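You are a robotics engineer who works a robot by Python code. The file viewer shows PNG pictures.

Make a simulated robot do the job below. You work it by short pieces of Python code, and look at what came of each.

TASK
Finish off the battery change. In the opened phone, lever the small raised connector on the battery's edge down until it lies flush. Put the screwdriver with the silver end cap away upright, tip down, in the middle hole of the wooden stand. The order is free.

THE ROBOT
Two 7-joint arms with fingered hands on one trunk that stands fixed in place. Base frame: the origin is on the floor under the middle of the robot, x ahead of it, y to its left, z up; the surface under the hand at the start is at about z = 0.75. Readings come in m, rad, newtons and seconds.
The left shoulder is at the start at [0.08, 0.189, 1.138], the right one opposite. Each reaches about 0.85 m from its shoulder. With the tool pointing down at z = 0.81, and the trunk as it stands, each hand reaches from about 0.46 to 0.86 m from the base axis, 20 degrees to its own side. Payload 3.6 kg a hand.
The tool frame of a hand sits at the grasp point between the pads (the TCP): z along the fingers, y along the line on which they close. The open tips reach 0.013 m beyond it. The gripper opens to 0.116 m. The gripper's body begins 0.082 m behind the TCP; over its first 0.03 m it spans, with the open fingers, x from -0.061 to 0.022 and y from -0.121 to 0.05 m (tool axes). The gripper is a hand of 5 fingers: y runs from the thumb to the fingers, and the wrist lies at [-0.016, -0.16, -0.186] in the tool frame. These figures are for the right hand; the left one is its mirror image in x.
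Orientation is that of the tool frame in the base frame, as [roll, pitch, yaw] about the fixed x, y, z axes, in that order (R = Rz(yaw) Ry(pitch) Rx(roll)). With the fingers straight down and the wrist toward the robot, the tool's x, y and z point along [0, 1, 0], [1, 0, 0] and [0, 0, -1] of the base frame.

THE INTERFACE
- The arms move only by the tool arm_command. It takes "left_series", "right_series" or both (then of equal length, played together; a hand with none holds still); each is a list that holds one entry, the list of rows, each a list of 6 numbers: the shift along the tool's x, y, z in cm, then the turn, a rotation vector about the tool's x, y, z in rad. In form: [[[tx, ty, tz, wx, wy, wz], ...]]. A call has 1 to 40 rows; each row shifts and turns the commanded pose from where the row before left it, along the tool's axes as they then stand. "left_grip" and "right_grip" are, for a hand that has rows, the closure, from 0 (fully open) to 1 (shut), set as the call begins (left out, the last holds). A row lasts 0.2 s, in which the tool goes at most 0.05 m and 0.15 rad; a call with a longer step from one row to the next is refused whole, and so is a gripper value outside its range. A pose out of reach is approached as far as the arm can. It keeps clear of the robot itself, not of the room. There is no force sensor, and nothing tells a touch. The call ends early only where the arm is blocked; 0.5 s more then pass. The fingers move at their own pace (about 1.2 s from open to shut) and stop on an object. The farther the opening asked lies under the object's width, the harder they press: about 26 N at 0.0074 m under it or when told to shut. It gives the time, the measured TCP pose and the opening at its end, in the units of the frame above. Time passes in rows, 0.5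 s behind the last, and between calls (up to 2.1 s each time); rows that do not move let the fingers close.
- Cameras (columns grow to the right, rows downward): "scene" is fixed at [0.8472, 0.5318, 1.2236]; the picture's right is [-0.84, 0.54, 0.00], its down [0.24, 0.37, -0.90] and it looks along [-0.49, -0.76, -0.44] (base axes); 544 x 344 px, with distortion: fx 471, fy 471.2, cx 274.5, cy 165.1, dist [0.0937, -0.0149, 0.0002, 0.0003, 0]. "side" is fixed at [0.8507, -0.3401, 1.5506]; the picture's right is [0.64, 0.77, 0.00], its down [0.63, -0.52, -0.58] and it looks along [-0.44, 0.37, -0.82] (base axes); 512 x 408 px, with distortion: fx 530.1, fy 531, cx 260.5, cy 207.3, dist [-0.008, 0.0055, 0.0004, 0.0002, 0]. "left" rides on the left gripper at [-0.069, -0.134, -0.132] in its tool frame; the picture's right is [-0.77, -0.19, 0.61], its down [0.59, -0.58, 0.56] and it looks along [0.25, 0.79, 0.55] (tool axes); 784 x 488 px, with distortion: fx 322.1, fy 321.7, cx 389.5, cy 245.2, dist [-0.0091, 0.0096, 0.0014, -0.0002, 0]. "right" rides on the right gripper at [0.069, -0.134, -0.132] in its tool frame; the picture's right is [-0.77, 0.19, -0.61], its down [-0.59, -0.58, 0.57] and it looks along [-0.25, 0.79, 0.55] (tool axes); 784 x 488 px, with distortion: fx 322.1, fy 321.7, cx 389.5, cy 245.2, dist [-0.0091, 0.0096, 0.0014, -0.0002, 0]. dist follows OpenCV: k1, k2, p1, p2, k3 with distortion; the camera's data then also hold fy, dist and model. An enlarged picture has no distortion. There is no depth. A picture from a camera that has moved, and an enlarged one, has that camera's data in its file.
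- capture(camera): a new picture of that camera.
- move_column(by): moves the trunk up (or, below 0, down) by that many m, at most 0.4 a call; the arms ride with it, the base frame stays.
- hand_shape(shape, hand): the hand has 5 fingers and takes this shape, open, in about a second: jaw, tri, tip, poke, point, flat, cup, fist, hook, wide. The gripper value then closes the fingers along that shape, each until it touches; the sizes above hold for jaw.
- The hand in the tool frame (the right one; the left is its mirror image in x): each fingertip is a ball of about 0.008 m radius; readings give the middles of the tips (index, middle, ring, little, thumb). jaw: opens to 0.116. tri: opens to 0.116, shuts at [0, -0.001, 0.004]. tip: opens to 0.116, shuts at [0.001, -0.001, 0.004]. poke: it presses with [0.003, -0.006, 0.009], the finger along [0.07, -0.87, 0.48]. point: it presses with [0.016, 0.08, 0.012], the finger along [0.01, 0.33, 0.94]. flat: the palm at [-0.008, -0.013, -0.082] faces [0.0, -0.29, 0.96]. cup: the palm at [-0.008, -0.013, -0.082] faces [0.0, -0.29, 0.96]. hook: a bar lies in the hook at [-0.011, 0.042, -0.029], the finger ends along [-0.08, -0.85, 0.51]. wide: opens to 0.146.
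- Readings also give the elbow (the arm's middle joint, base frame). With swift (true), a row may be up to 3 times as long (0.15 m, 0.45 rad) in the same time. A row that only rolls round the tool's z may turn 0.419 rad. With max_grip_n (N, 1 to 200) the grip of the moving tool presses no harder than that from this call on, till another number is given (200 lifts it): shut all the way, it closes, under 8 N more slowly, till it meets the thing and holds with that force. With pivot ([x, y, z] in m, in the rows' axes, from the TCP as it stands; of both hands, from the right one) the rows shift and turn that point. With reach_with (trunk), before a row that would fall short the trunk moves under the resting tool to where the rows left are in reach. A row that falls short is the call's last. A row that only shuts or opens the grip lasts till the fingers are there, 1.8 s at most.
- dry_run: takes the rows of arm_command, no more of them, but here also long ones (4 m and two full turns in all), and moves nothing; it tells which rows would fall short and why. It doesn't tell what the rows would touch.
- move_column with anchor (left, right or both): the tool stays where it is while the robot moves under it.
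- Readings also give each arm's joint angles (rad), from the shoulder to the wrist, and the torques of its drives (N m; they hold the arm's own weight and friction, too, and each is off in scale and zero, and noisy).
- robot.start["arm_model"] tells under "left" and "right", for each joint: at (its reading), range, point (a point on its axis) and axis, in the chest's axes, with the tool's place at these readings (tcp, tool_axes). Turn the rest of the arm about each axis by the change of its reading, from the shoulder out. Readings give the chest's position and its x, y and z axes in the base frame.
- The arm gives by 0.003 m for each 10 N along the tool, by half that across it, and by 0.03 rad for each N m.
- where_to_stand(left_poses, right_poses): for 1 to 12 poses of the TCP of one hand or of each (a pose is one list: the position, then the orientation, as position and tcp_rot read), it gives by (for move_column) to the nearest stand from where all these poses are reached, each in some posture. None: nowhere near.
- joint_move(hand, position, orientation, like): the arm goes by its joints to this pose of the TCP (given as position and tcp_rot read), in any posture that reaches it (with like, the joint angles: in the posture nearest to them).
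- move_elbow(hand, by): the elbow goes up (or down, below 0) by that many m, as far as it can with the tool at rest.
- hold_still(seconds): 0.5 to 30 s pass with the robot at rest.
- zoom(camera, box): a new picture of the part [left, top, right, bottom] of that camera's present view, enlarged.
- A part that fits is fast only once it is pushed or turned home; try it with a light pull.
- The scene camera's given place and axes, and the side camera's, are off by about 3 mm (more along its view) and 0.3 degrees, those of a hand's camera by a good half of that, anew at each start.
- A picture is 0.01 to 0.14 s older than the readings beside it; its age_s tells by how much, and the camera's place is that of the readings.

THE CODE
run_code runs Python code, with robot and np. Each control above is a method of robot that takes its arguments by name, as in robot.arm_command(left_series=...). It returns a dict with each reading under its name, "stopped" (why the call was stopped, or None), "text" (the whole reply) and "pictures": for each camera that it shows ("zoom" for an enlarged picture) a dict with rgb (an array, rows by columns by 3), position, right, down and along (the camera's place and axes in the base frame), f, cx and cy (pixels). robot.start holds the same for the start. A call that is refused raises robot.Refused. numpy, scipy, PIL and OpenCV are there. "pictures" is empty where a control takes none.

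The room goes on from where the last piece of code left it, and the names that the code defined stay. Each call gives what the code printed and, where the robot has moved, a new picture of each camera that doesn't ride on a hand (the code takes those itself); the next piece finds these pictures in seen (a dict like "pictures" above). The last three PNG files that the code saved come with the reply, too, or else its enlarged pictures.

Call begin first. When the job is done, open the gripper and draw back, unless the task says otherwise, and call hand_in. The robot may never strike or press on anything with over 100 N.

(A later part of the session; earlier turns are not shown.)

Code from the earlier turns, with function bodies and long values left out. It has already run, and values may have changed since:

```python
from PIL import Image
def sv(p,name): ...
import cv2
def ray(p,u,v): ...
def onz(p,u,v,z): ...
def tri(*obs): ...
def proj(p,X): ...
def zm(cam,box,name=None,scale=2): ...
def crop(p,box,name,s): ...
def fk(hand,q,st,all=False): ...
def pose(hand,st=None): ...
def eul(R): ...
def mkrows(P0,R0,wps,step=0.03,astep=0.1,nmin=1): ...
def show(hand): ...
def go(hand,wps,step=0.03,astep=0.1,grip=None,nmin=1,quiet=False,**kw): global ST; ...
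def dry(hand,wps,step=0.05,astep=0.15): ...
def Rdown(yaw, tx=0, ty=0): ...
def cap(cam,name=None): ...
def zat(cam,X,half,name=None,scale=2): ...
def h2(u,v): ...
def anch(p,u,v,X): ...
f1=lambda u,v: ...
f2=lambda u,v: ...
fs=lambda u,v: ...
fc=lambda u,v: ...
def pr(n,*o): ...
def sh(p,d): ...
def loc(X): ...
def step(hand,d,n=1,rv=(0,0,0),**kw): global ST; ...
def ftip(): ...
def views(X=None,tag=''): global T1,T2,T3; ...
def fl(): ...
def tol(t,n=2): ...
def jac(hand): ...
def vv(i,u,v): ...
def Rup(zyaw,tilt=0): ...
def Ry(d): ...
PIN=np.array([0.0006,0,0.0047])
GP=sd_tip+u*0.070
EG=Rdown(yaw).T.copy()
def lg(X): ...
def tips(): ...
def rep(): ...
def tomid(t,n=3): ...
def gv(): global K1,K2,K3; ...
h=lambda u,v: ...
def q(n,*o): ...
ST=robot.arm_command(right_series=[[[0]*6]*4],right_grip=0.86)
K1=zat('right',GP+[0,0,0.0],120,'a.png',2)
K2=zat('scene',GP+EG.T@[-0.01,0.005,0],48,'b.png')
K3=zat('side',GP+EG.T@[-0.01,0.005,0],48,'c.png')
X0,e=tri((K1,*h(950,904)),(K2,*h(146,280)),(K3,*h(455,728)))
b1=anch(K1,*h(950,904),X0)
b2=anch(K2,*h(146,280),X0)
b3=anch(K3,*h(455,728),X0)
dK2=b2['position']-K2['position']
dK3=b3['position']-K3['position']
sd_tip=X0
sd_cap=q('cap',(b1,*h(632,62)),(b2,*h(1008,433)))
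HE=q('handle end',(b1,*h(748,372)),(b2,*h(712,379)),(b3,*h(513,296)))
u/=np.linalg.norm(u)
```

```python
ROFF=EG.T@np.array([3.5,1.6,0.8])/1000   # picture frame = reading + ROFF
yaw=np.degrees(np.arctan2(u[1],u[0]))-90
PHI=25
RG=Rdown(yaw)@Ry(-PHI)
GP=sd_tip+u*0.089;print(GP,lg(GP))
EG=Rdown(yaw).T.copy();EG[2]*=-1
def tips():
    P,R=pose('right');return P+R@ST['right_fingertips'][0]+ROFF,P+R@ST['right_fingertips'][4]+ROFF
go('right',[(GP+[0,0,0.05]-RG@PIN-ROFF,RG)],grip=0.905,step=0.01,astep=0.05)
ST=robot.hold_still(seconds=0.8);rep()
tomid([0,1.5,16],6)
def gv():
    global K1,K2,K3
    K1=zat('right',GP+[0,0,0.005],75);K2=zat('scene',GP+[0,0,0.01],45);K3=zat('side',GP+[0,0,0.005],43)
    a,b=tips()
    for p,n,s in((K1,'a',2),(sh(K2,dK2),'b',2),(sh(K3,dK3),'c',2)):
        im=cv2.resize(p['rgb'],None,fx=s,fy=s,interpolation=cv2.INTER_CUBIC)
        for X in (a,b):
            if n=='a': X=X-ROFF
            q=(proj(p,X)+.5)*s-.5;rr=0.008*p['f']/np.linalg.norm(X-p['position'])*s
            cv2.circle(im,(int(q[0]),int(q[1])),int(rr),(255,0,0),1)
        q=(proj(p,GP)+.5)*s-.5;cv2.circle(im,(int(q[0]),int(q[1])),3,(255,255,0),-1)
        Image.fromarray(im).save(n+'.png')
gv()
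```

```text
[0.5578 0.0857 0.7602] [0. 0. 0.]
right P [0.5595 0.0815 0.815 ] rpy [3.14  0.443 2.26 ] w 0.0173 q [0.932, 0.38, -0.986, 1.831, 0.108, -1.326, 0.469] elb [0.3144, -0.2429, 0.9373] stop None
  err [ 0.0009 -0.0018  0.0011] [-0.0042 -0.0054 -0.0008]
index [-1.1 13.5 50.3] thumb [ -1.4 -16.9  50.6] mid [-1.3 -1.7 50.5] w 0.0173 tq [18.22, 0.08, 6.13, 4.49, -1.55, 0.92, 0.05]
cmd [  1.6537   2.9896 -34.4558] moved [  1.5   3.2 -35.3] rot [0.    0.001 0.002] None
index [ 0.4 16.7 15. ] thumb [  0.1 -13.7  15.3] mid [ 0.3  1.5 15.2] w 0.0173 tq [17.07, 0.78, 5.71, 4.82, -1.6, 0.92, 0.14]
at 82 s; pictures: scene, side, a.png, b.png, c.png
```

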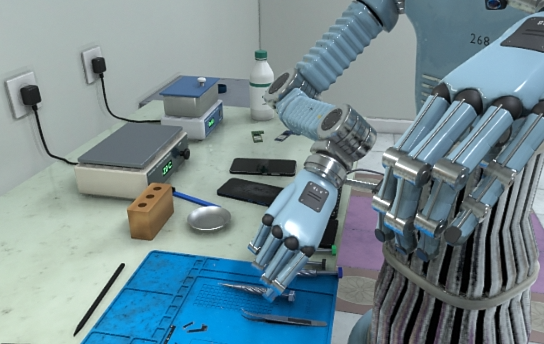

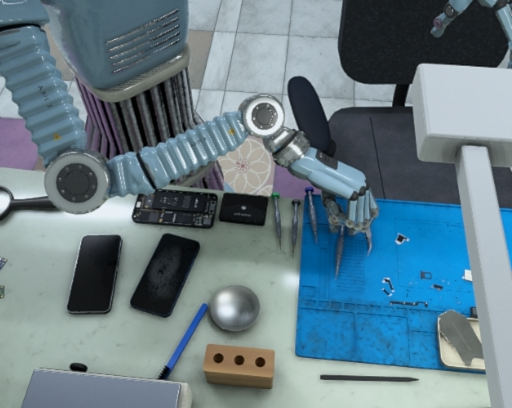

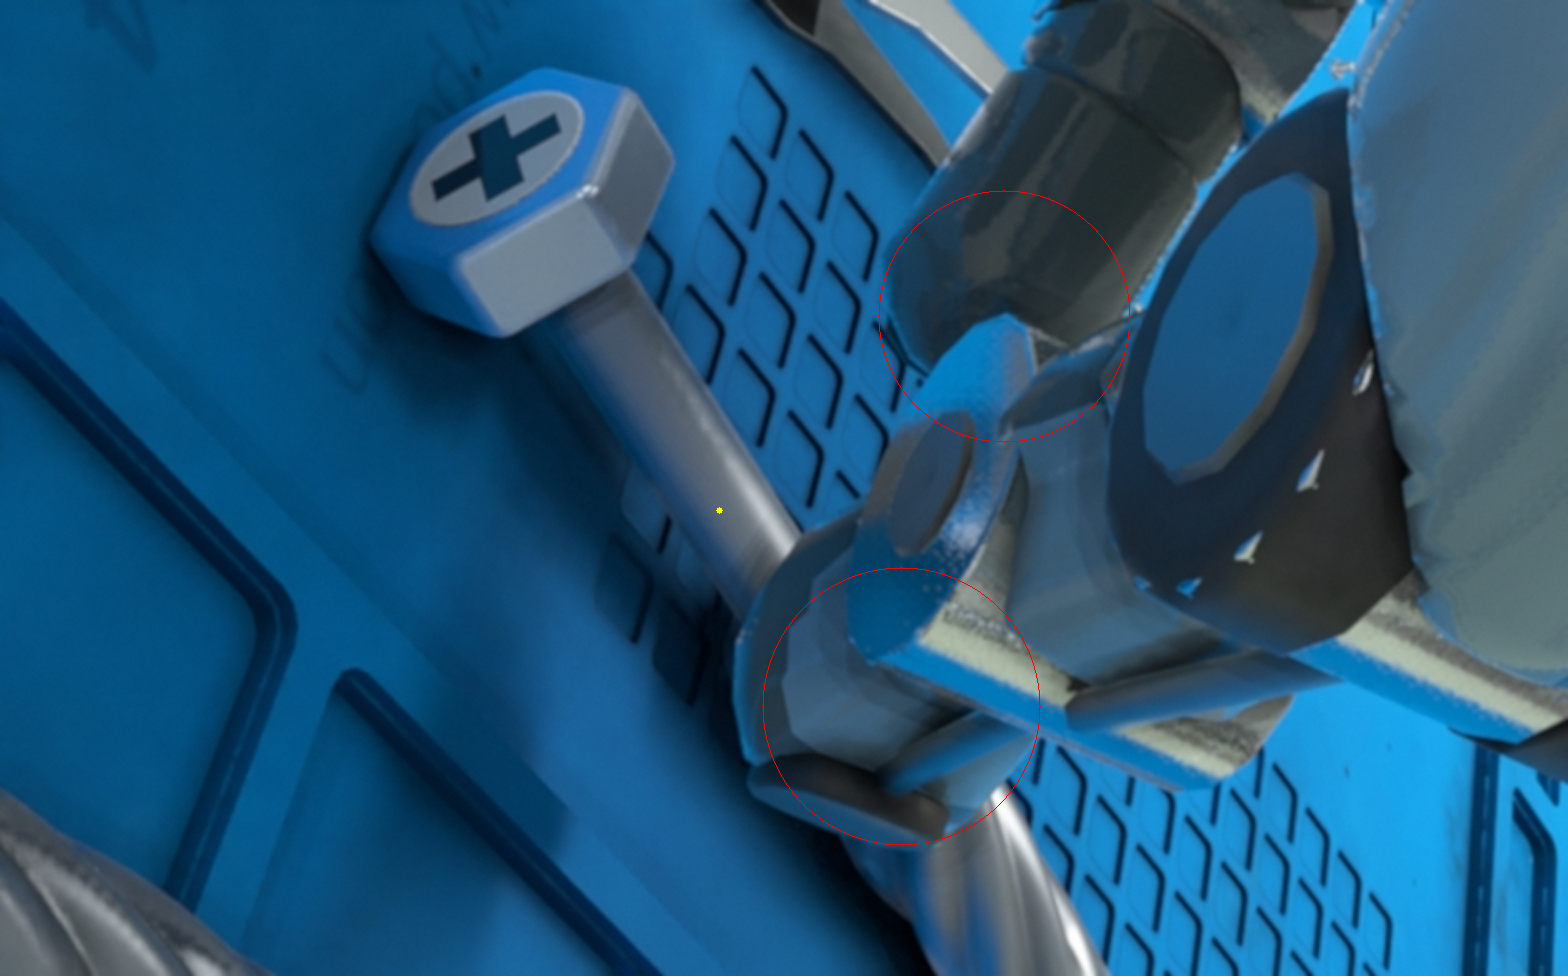

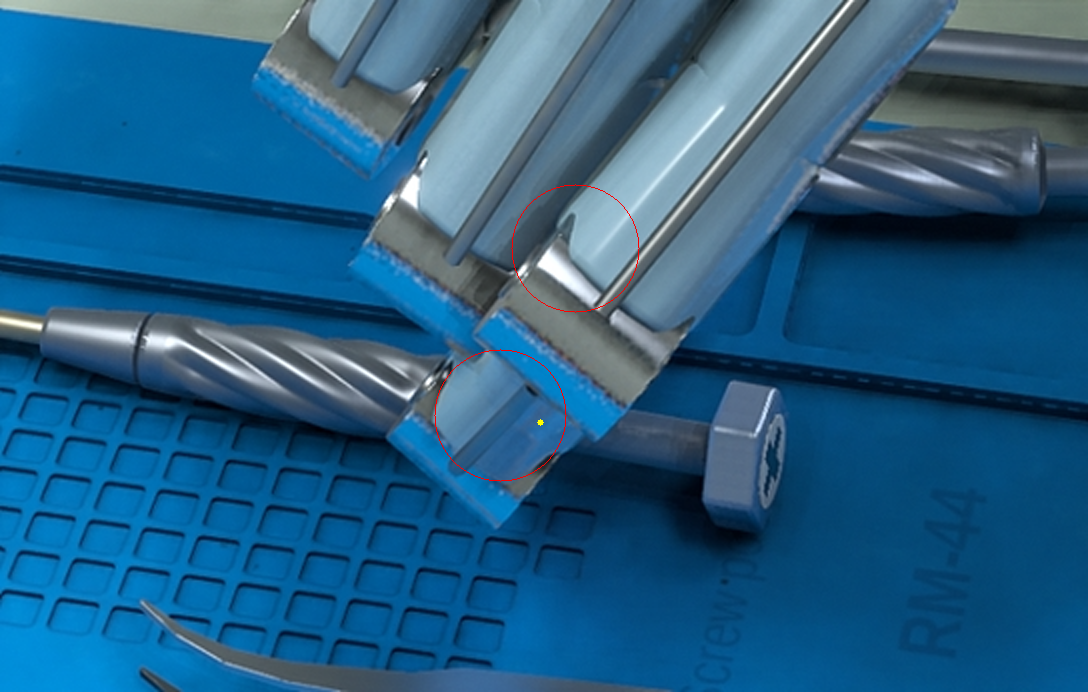

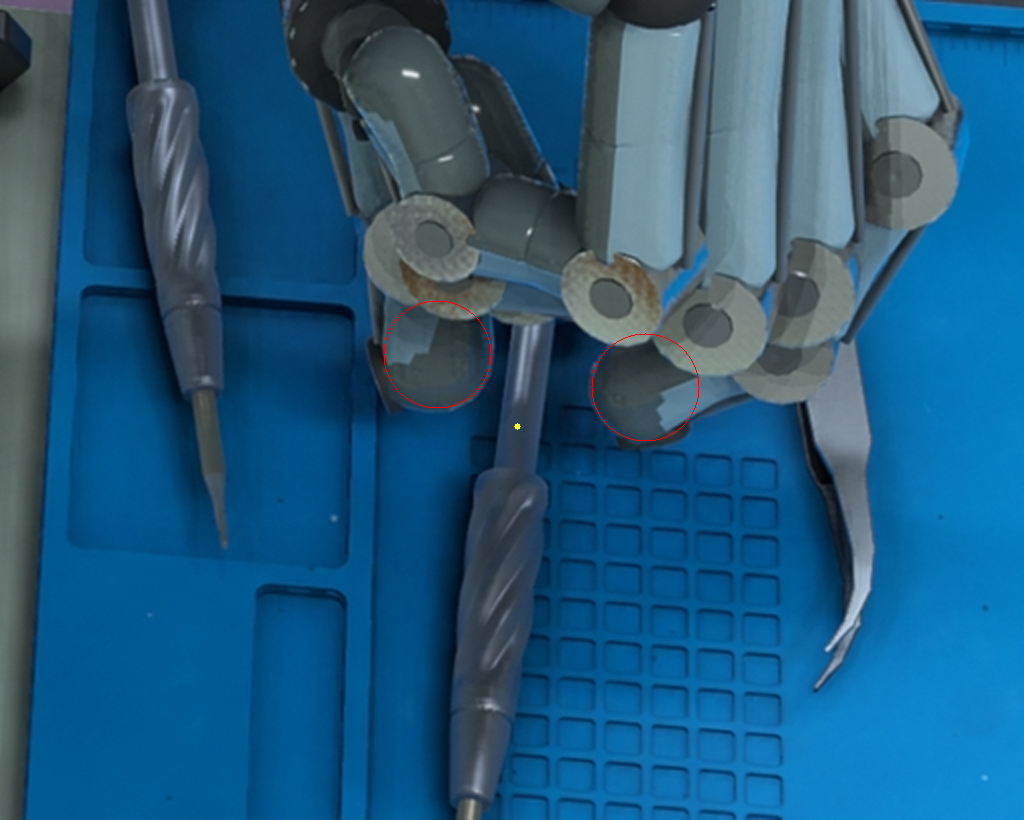

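```python
ST=robot.arm_command(right_series=[[[0]*6]*6],right_grip=0.935);rep()
ST=robot.hold_still(seconds=0.5);rep()
step('right',EG.T@np.array([0.5,0,-8])/1000,4);rep()
step('right',EG.T@np.array([0,0,-3])/1000,3);rep()
gv()
```

```text
index [-0.9 15.1 15.2] thumb [  0.3 -13.7  15.7] mid [-0.3  0.7 15.5] w 0.0145 tq [18.01, -0.25, 6.26, 4.44, -1.46, 0.88, 0.1]
index [-0.9 15.1 15.2] thumb [  0.3 -13.7  15.7] mid [-0.3  0.7 15.5] w 0.0094 tq [17.84, -0.14, 6.42, 4.43, -1.47, 0.89, 0.08]
cmd [-0.3185  0.3854 -8.    ] moved [ 1.3  1.9 -9.4] rot [-0.001  0.001  0.   ] None
index [-0.3 17.3  5.8] thumb [ -0.3 -13.3   6.2] mid [-0.3  2.   6. ] w 0.0146 tq [17.55, -0.78, 6.11, 4.16, -1.59, 0.92, 0.2]
cmd [ 0.  0. -3.] moved [-1.   0.3 -3.5] rot [-0.001  0.001  0.002] None
index [ 1.6 15.9  2.7] thumb [  0.2 -13.3   3.5] mid [0.9 1.3 3.1] w 0.0093 tq [17.33, -0.31, 5.88, 4.78, -1.55, 0.9, 0.13]
at 88 s; pictures: scene, side, a.png, b.png, c.png
```

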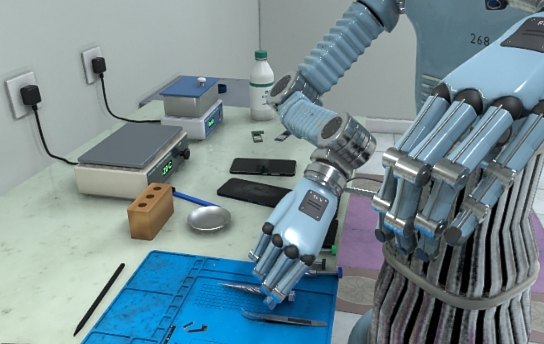

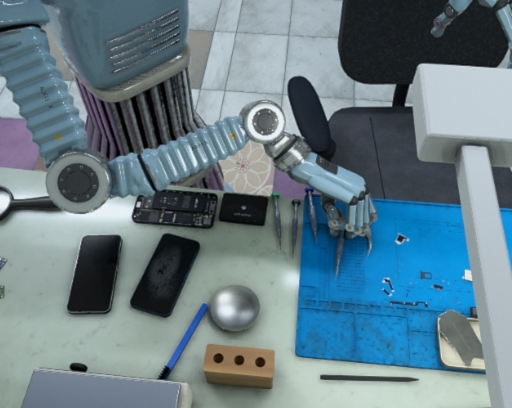

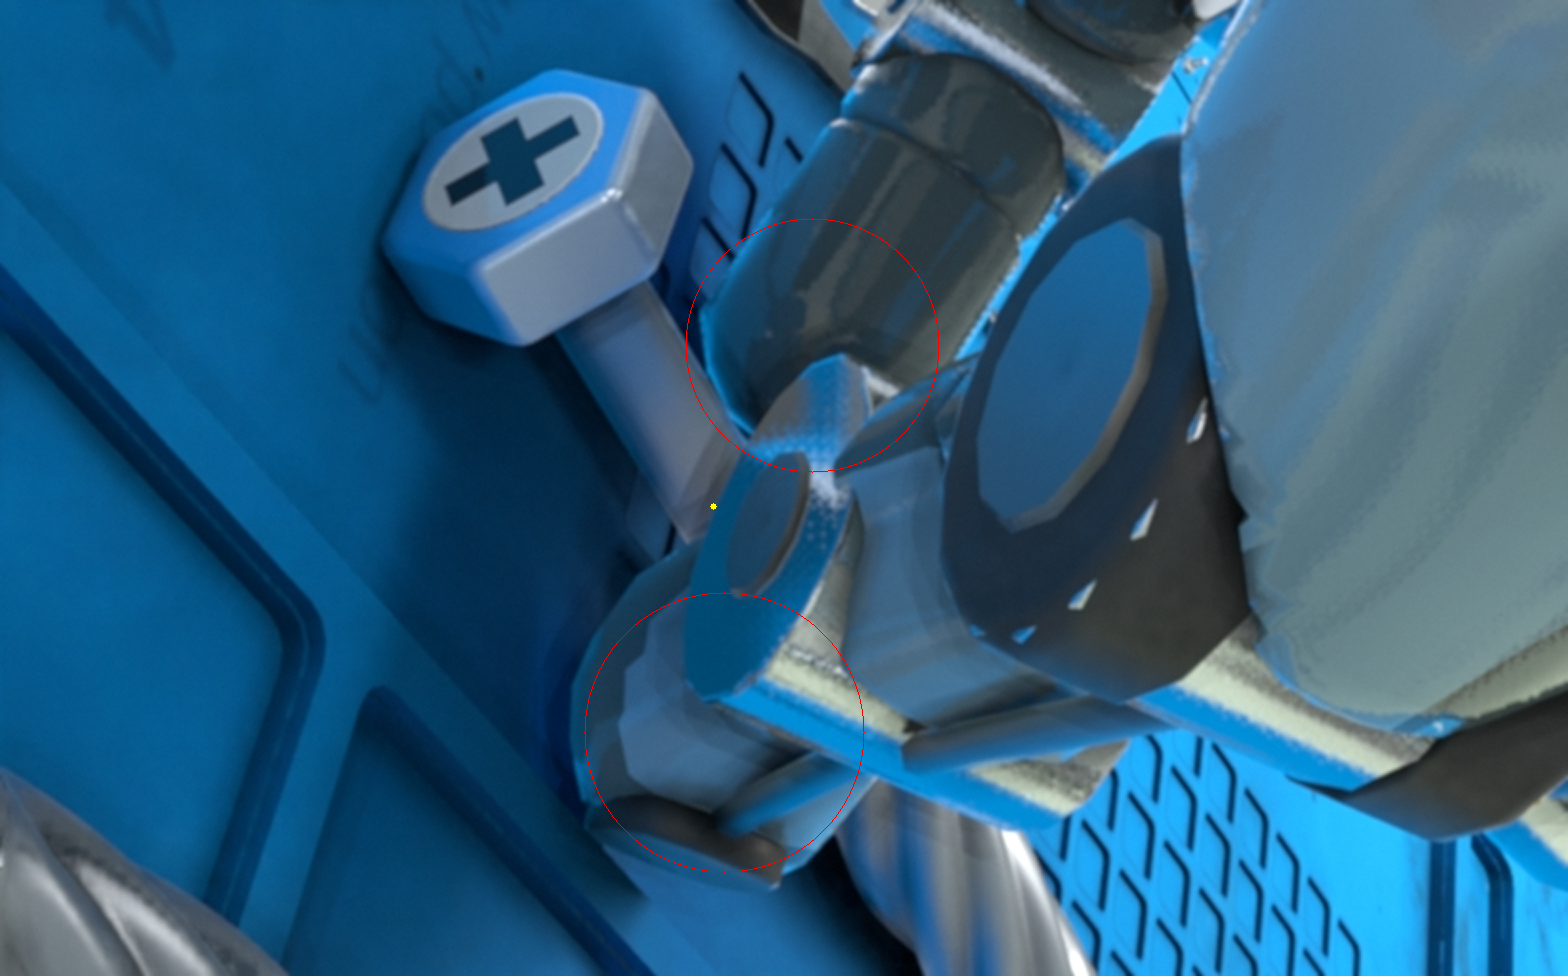

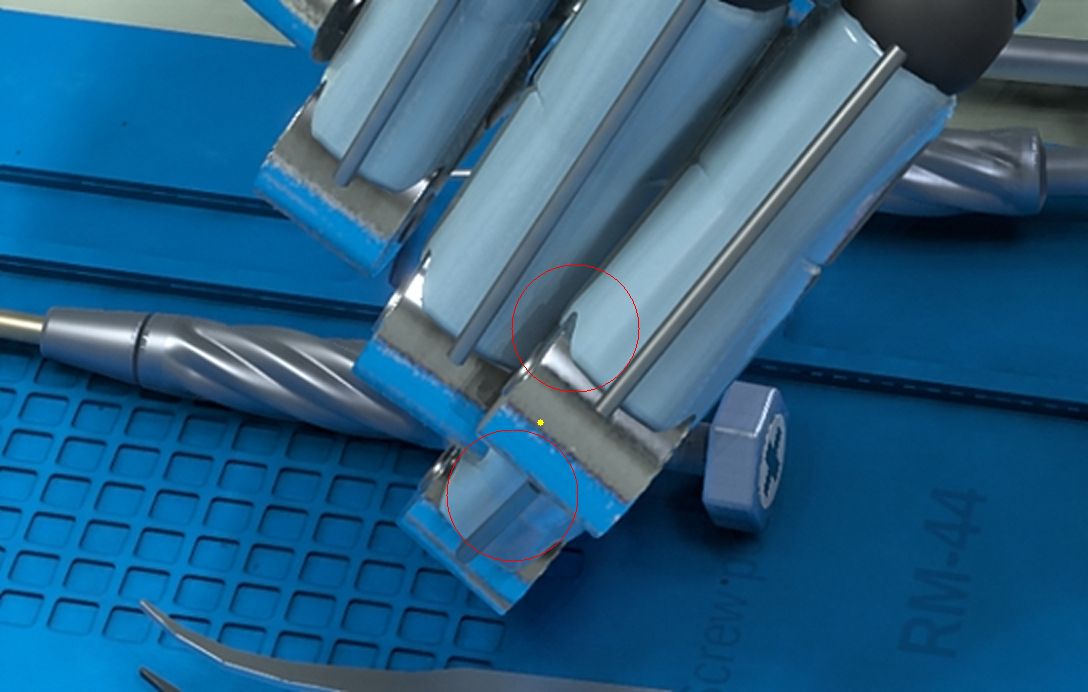

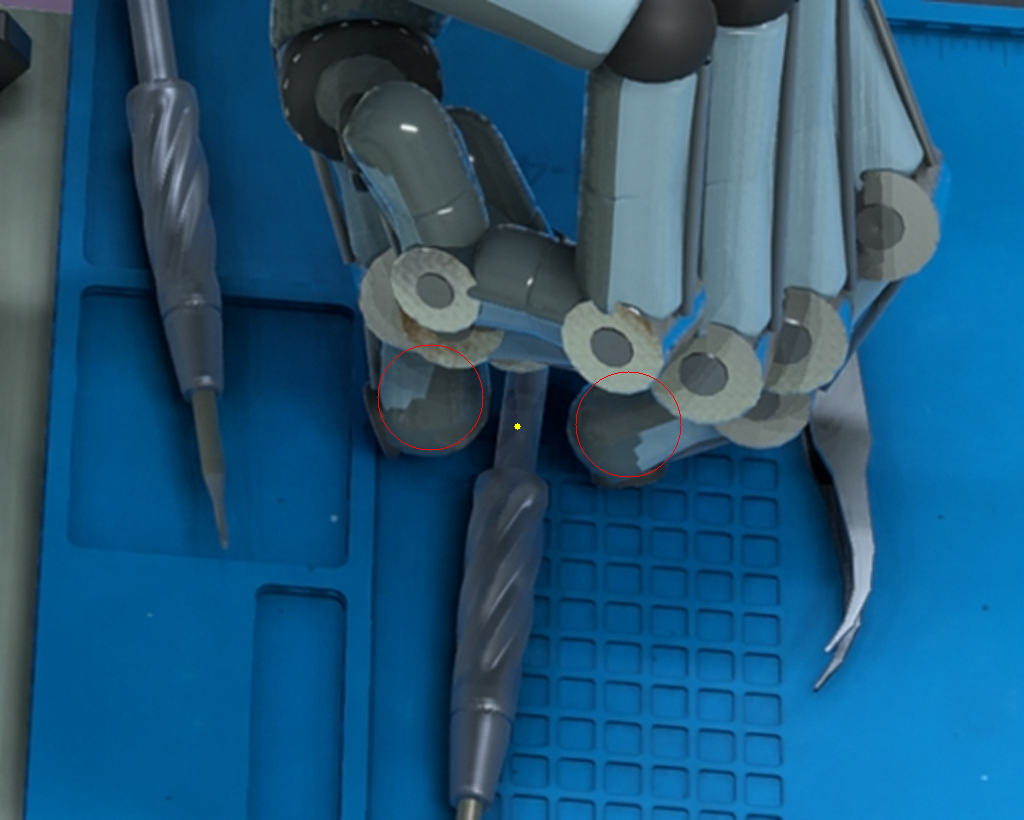

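```python
step('right',EG.T@np.array([0,0,-1.6])/1000,2);rep()
ST=robot.arm_command(right_series=[[[0]*6]*8],right_grip=1.0,max_grip_n=12);rep();print(ST['right_fingertips'][0],ST['right_fingertips'][4])
ST=robot.hold_still(seconds=0.6);rep()
gv()
```

```text
cmd [ 0.   0.  -1.6] moved [-0.2 -0.4 -0.1] rot [ 0.     0.    -0.002] None
index [ 1.7 15.9  2.6] thumb [  1.8 -12.5   3.3] mid [1.8 1.7 2.9] w 0.0094 tq [17.15, 0.7, 5.74, 4.22, -1.45, 0.85, 0.12]
index [0.2 8.7 3. ] thumb [ 1.  -6.6  4.8] mid [0.6 1.1 3.9] w 0.0001 tq [16.61, 0.29, 5.34, 4.32, -1.08, 0.91, 0.08]
[0.0015, 0.0058, 0.0049] [0.0014, -0.0095, 0.0029]
index [0.2 8.7 3. ] thumb [ 0.3 -7.8  4.1] mid [0.3 0.5 3.5] w 0.0001 tq [17.24, -0.62, 5.1, 4.26, -1.13, 0.84, 0.12]
at 91 s; pictures: scene, side, a.png, b.png, c.png
```

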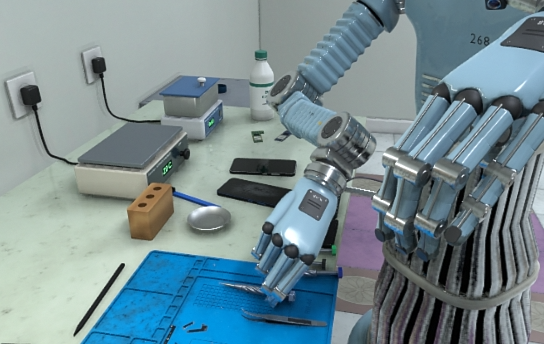

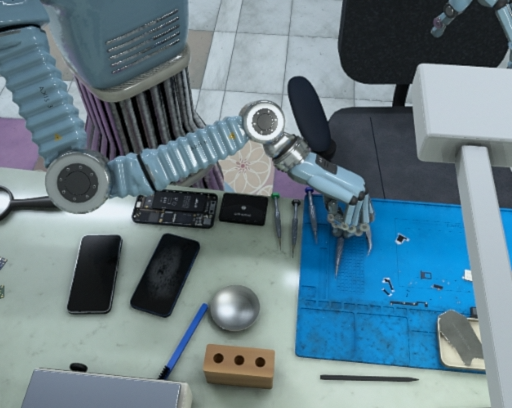

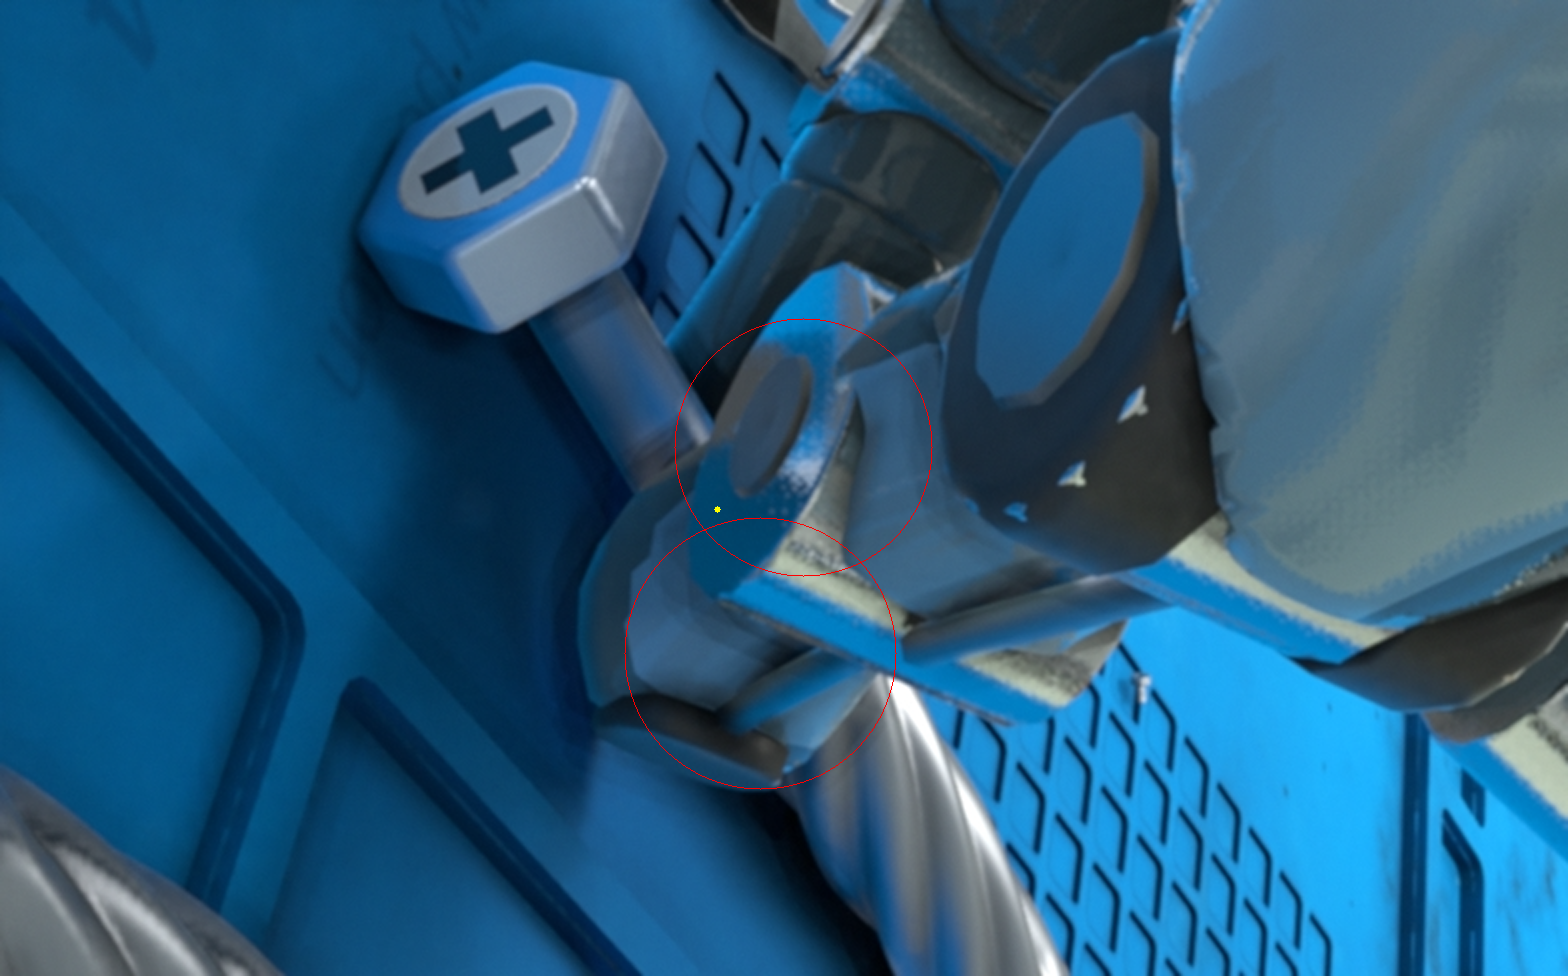

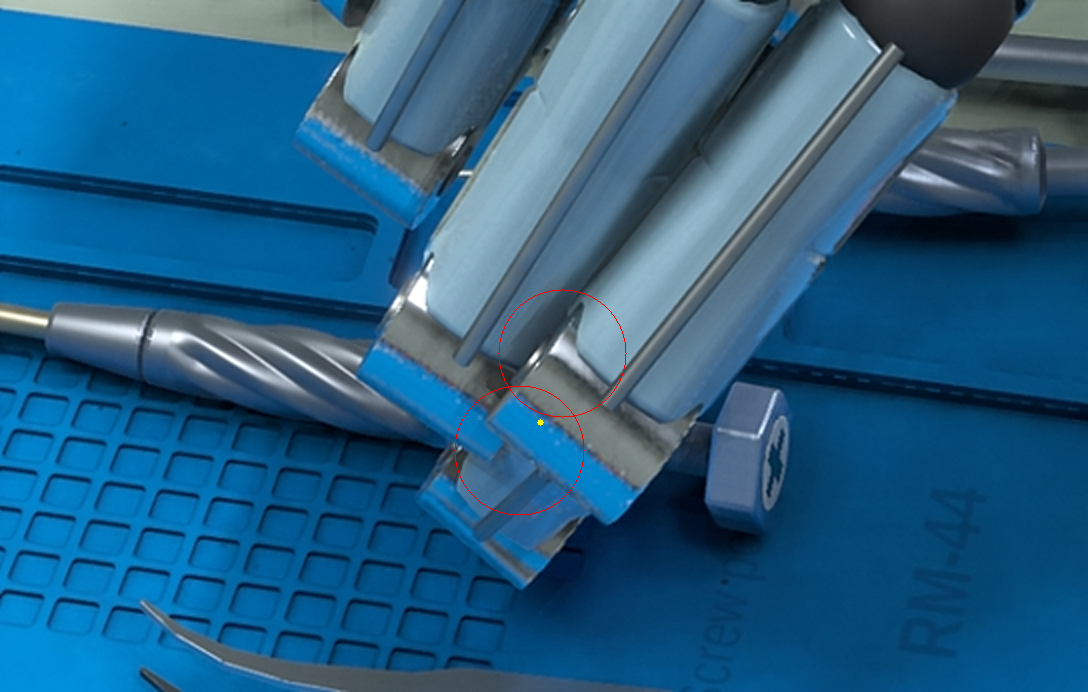

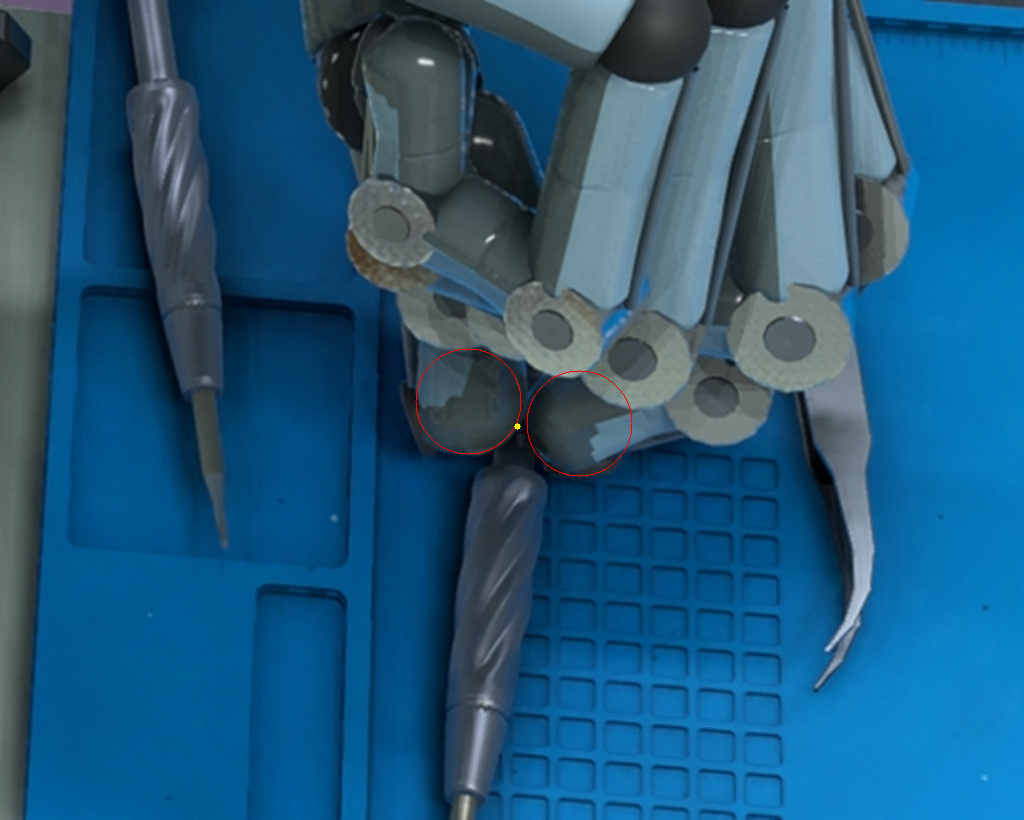

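```python
step('right',[0,0,0.006],4);rep()
ST=robot.hold_still(seconds=0.6);rep()
gv()
```

```text
cmd [0. 0. 6.] moved [-0.4  2.7  6.1] rot [-0.001  0.002  0.   ] None
index [4.3 7.5 9. ] thumb [ 3.2 -2.6 10.7] mid [3.7 2.5 9.8] w 0.0001 tq [17.31, -0.9, 6.04, 4.63, -1.49, 0.93, 0.09]
index [3.4 6.2 9.3] thumb [ 3.3 -3.2 11. ] mid [ 3.3  1.5 10.2] w 0.0001 tq [17.53, -0.05, 6.1, 4.65, -1.46, 0.79, 0.11]
at 93 s; pictures: scene, side, a.png, b.png, c.png
```

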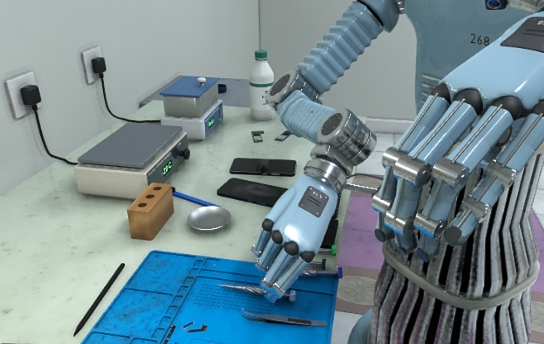

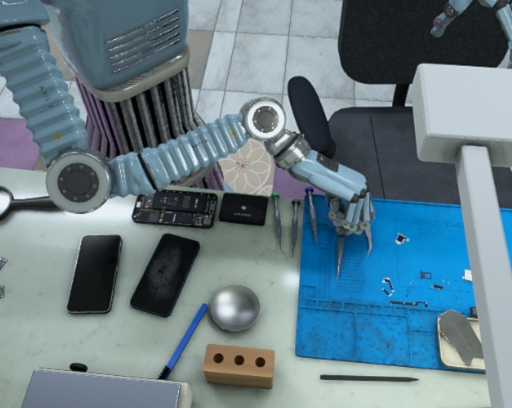

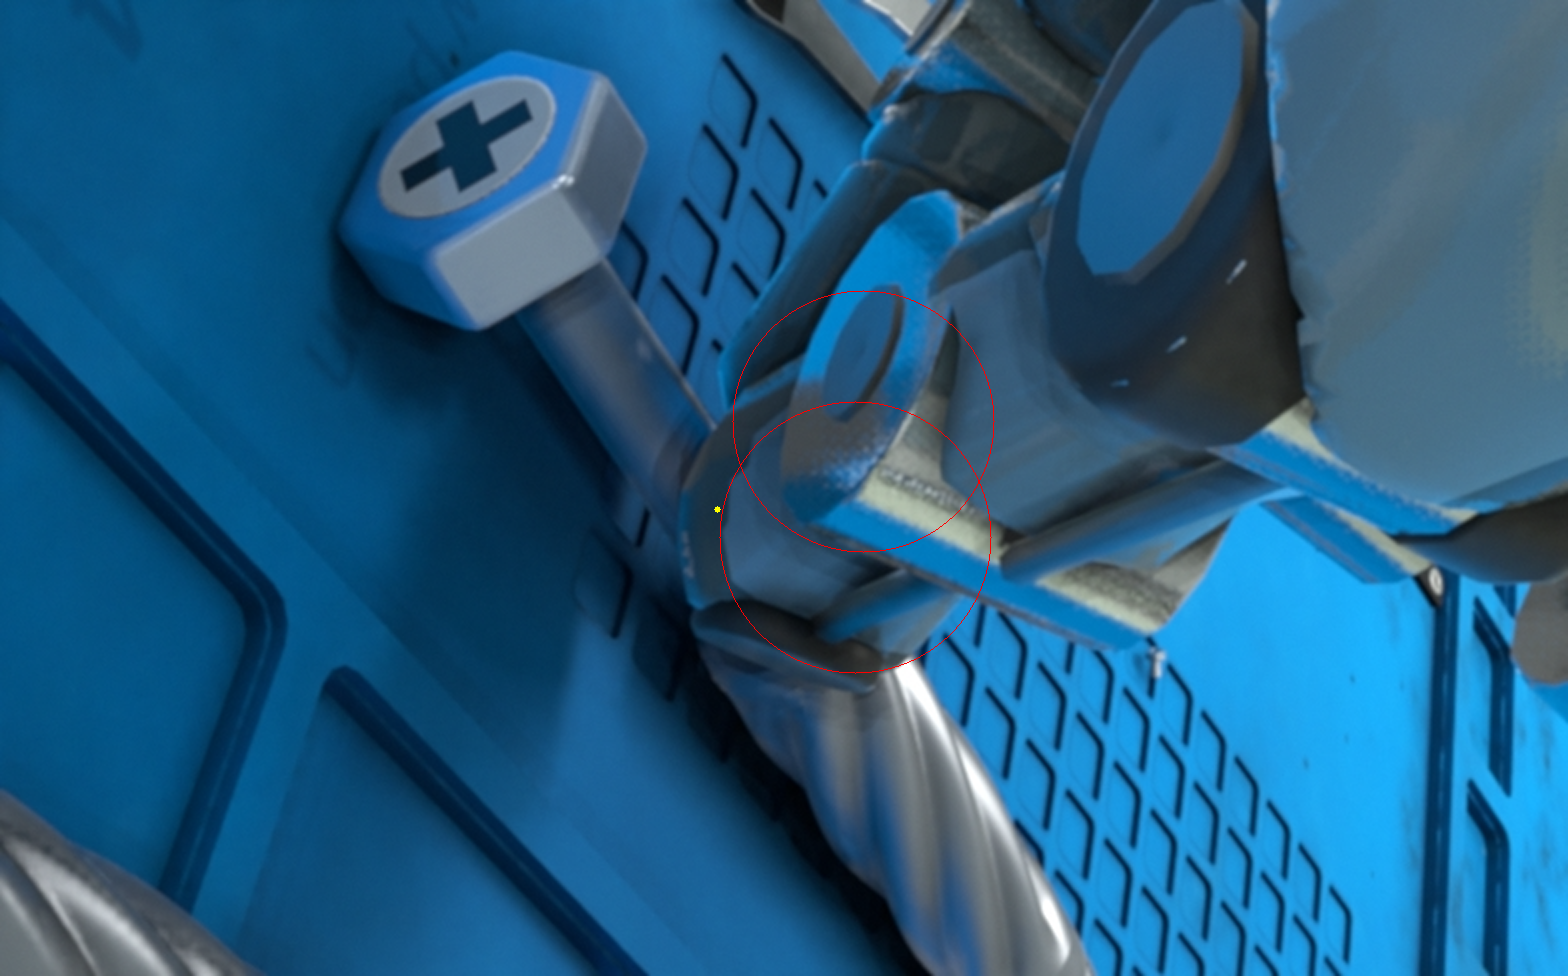

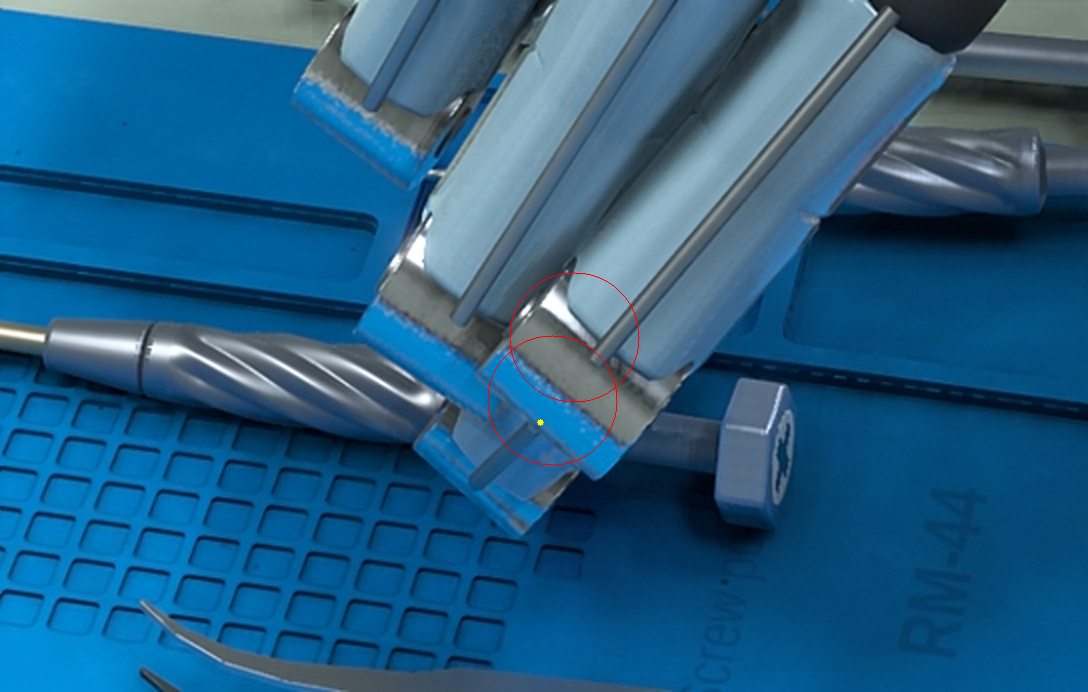

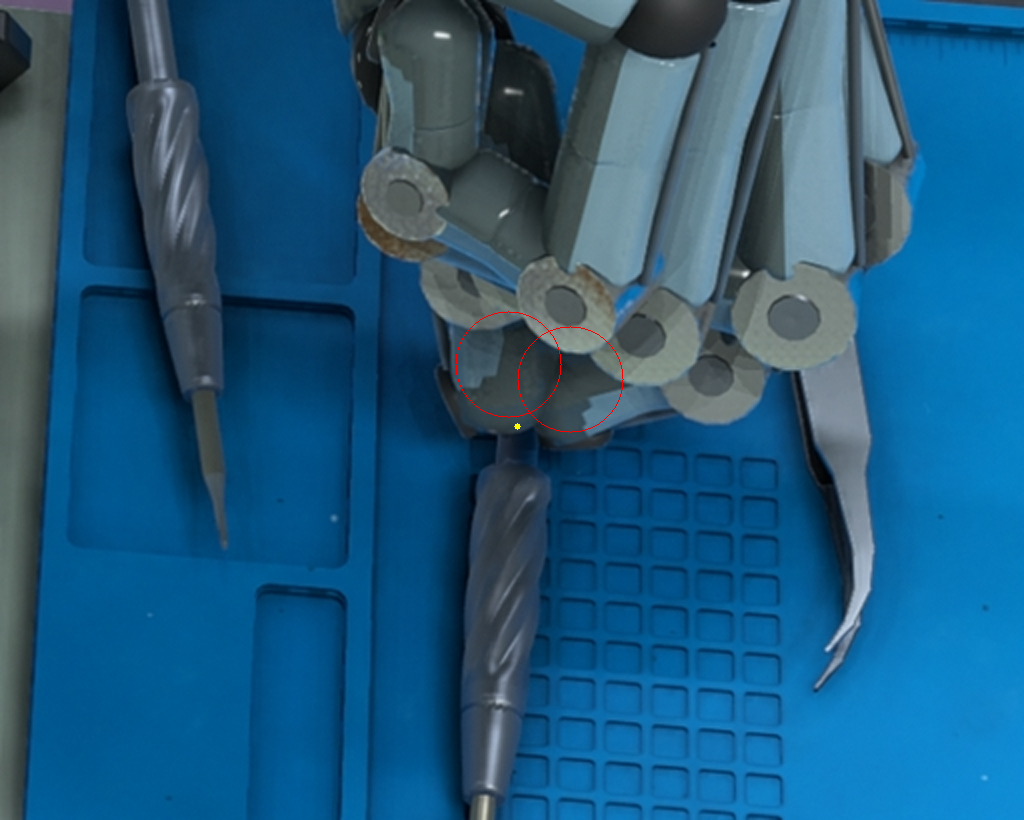

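```python
step('right',[0,0,0.004],2)
ST=robot.arm_command(right_series=[[[0]*6]*6],right_grip=0.92);rep()
ST=robot.hold_still(seconds=0.8);rep()
print('torque per N down',-jac('right')[:,2])
step('right',EG.T@np.array([-0.5,0,-10])/1000,5);rep()
for k in range(4):
    step('right',[0,0,-0.0006],1);rep()
    if ST['right_joint torques'][4]>-1.2: break
gv()
```

```text
cmd [0. 0. 4.] moved [ 1.5 -0.5  4.2] rot [ 0.003 -0.     0.002] None
index [ 1.1 18.2 12.6] thumb [ 0.4 -8.8 14.6] mid [ 0.8  4.7 13.6] w 0.0151 tq [17.52, -0.33, 6.2, 4.18, -1.46, 0.8, 0.1]
index [ 1.1 18.2 12.6] thumb [ 0.4 -8.8 14.6] mid [ 0.8  4.7 13.6] w 0.0151 tq [18.06, 0.06, 6.23, 4.79, -1.46, 0.87, 0.13]
torque per N down [-0.498   0.0932 -0.3129 -0.2875  0.152  -0.0925 -0.0007]
cmd [  0.3185  -0.3854 -10.    ] moved [  0.5  -0.6 -10.1] rot [0. 0. 0.] None
index [ 0.3 18.2  2.5] thumb [-0.4 -8.8  4.5] mid [-0.   4.7  3.5] w 0.0151 tq [17.91, -0.6, 5.99, 4.33, -1.49, 0.95, 0.08]
cmd [ 0.   0.  -0.6] moved [-0.3 -0.2 -0.2] rot [-0.002 -0.001  0.003] None
index [ 0.4 17.9  2.3] thumb [-0.4 -9.1  4.3] mid [0.  4.4 3.3] w 0.0152 tq [17.15, 0.68, 6.02, 4.9, -1.47, 0.83, 0.17]
cmd [ 0.   0.  -0.6] moved [-0.1 -0.1 -0.2] rot [0. 0. 0.] None
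index [ 0.4 17.7  2.1] thumb [-0.4 -9.3  4.1] mid [0.  4.2 3.1] w 0.0154 tq [15.89, 1.22, 4.91, 4.07, -1.08, 0.6, 0.13]
at 99 s; pictures: scene, side, a.png, b.png, c.png
```

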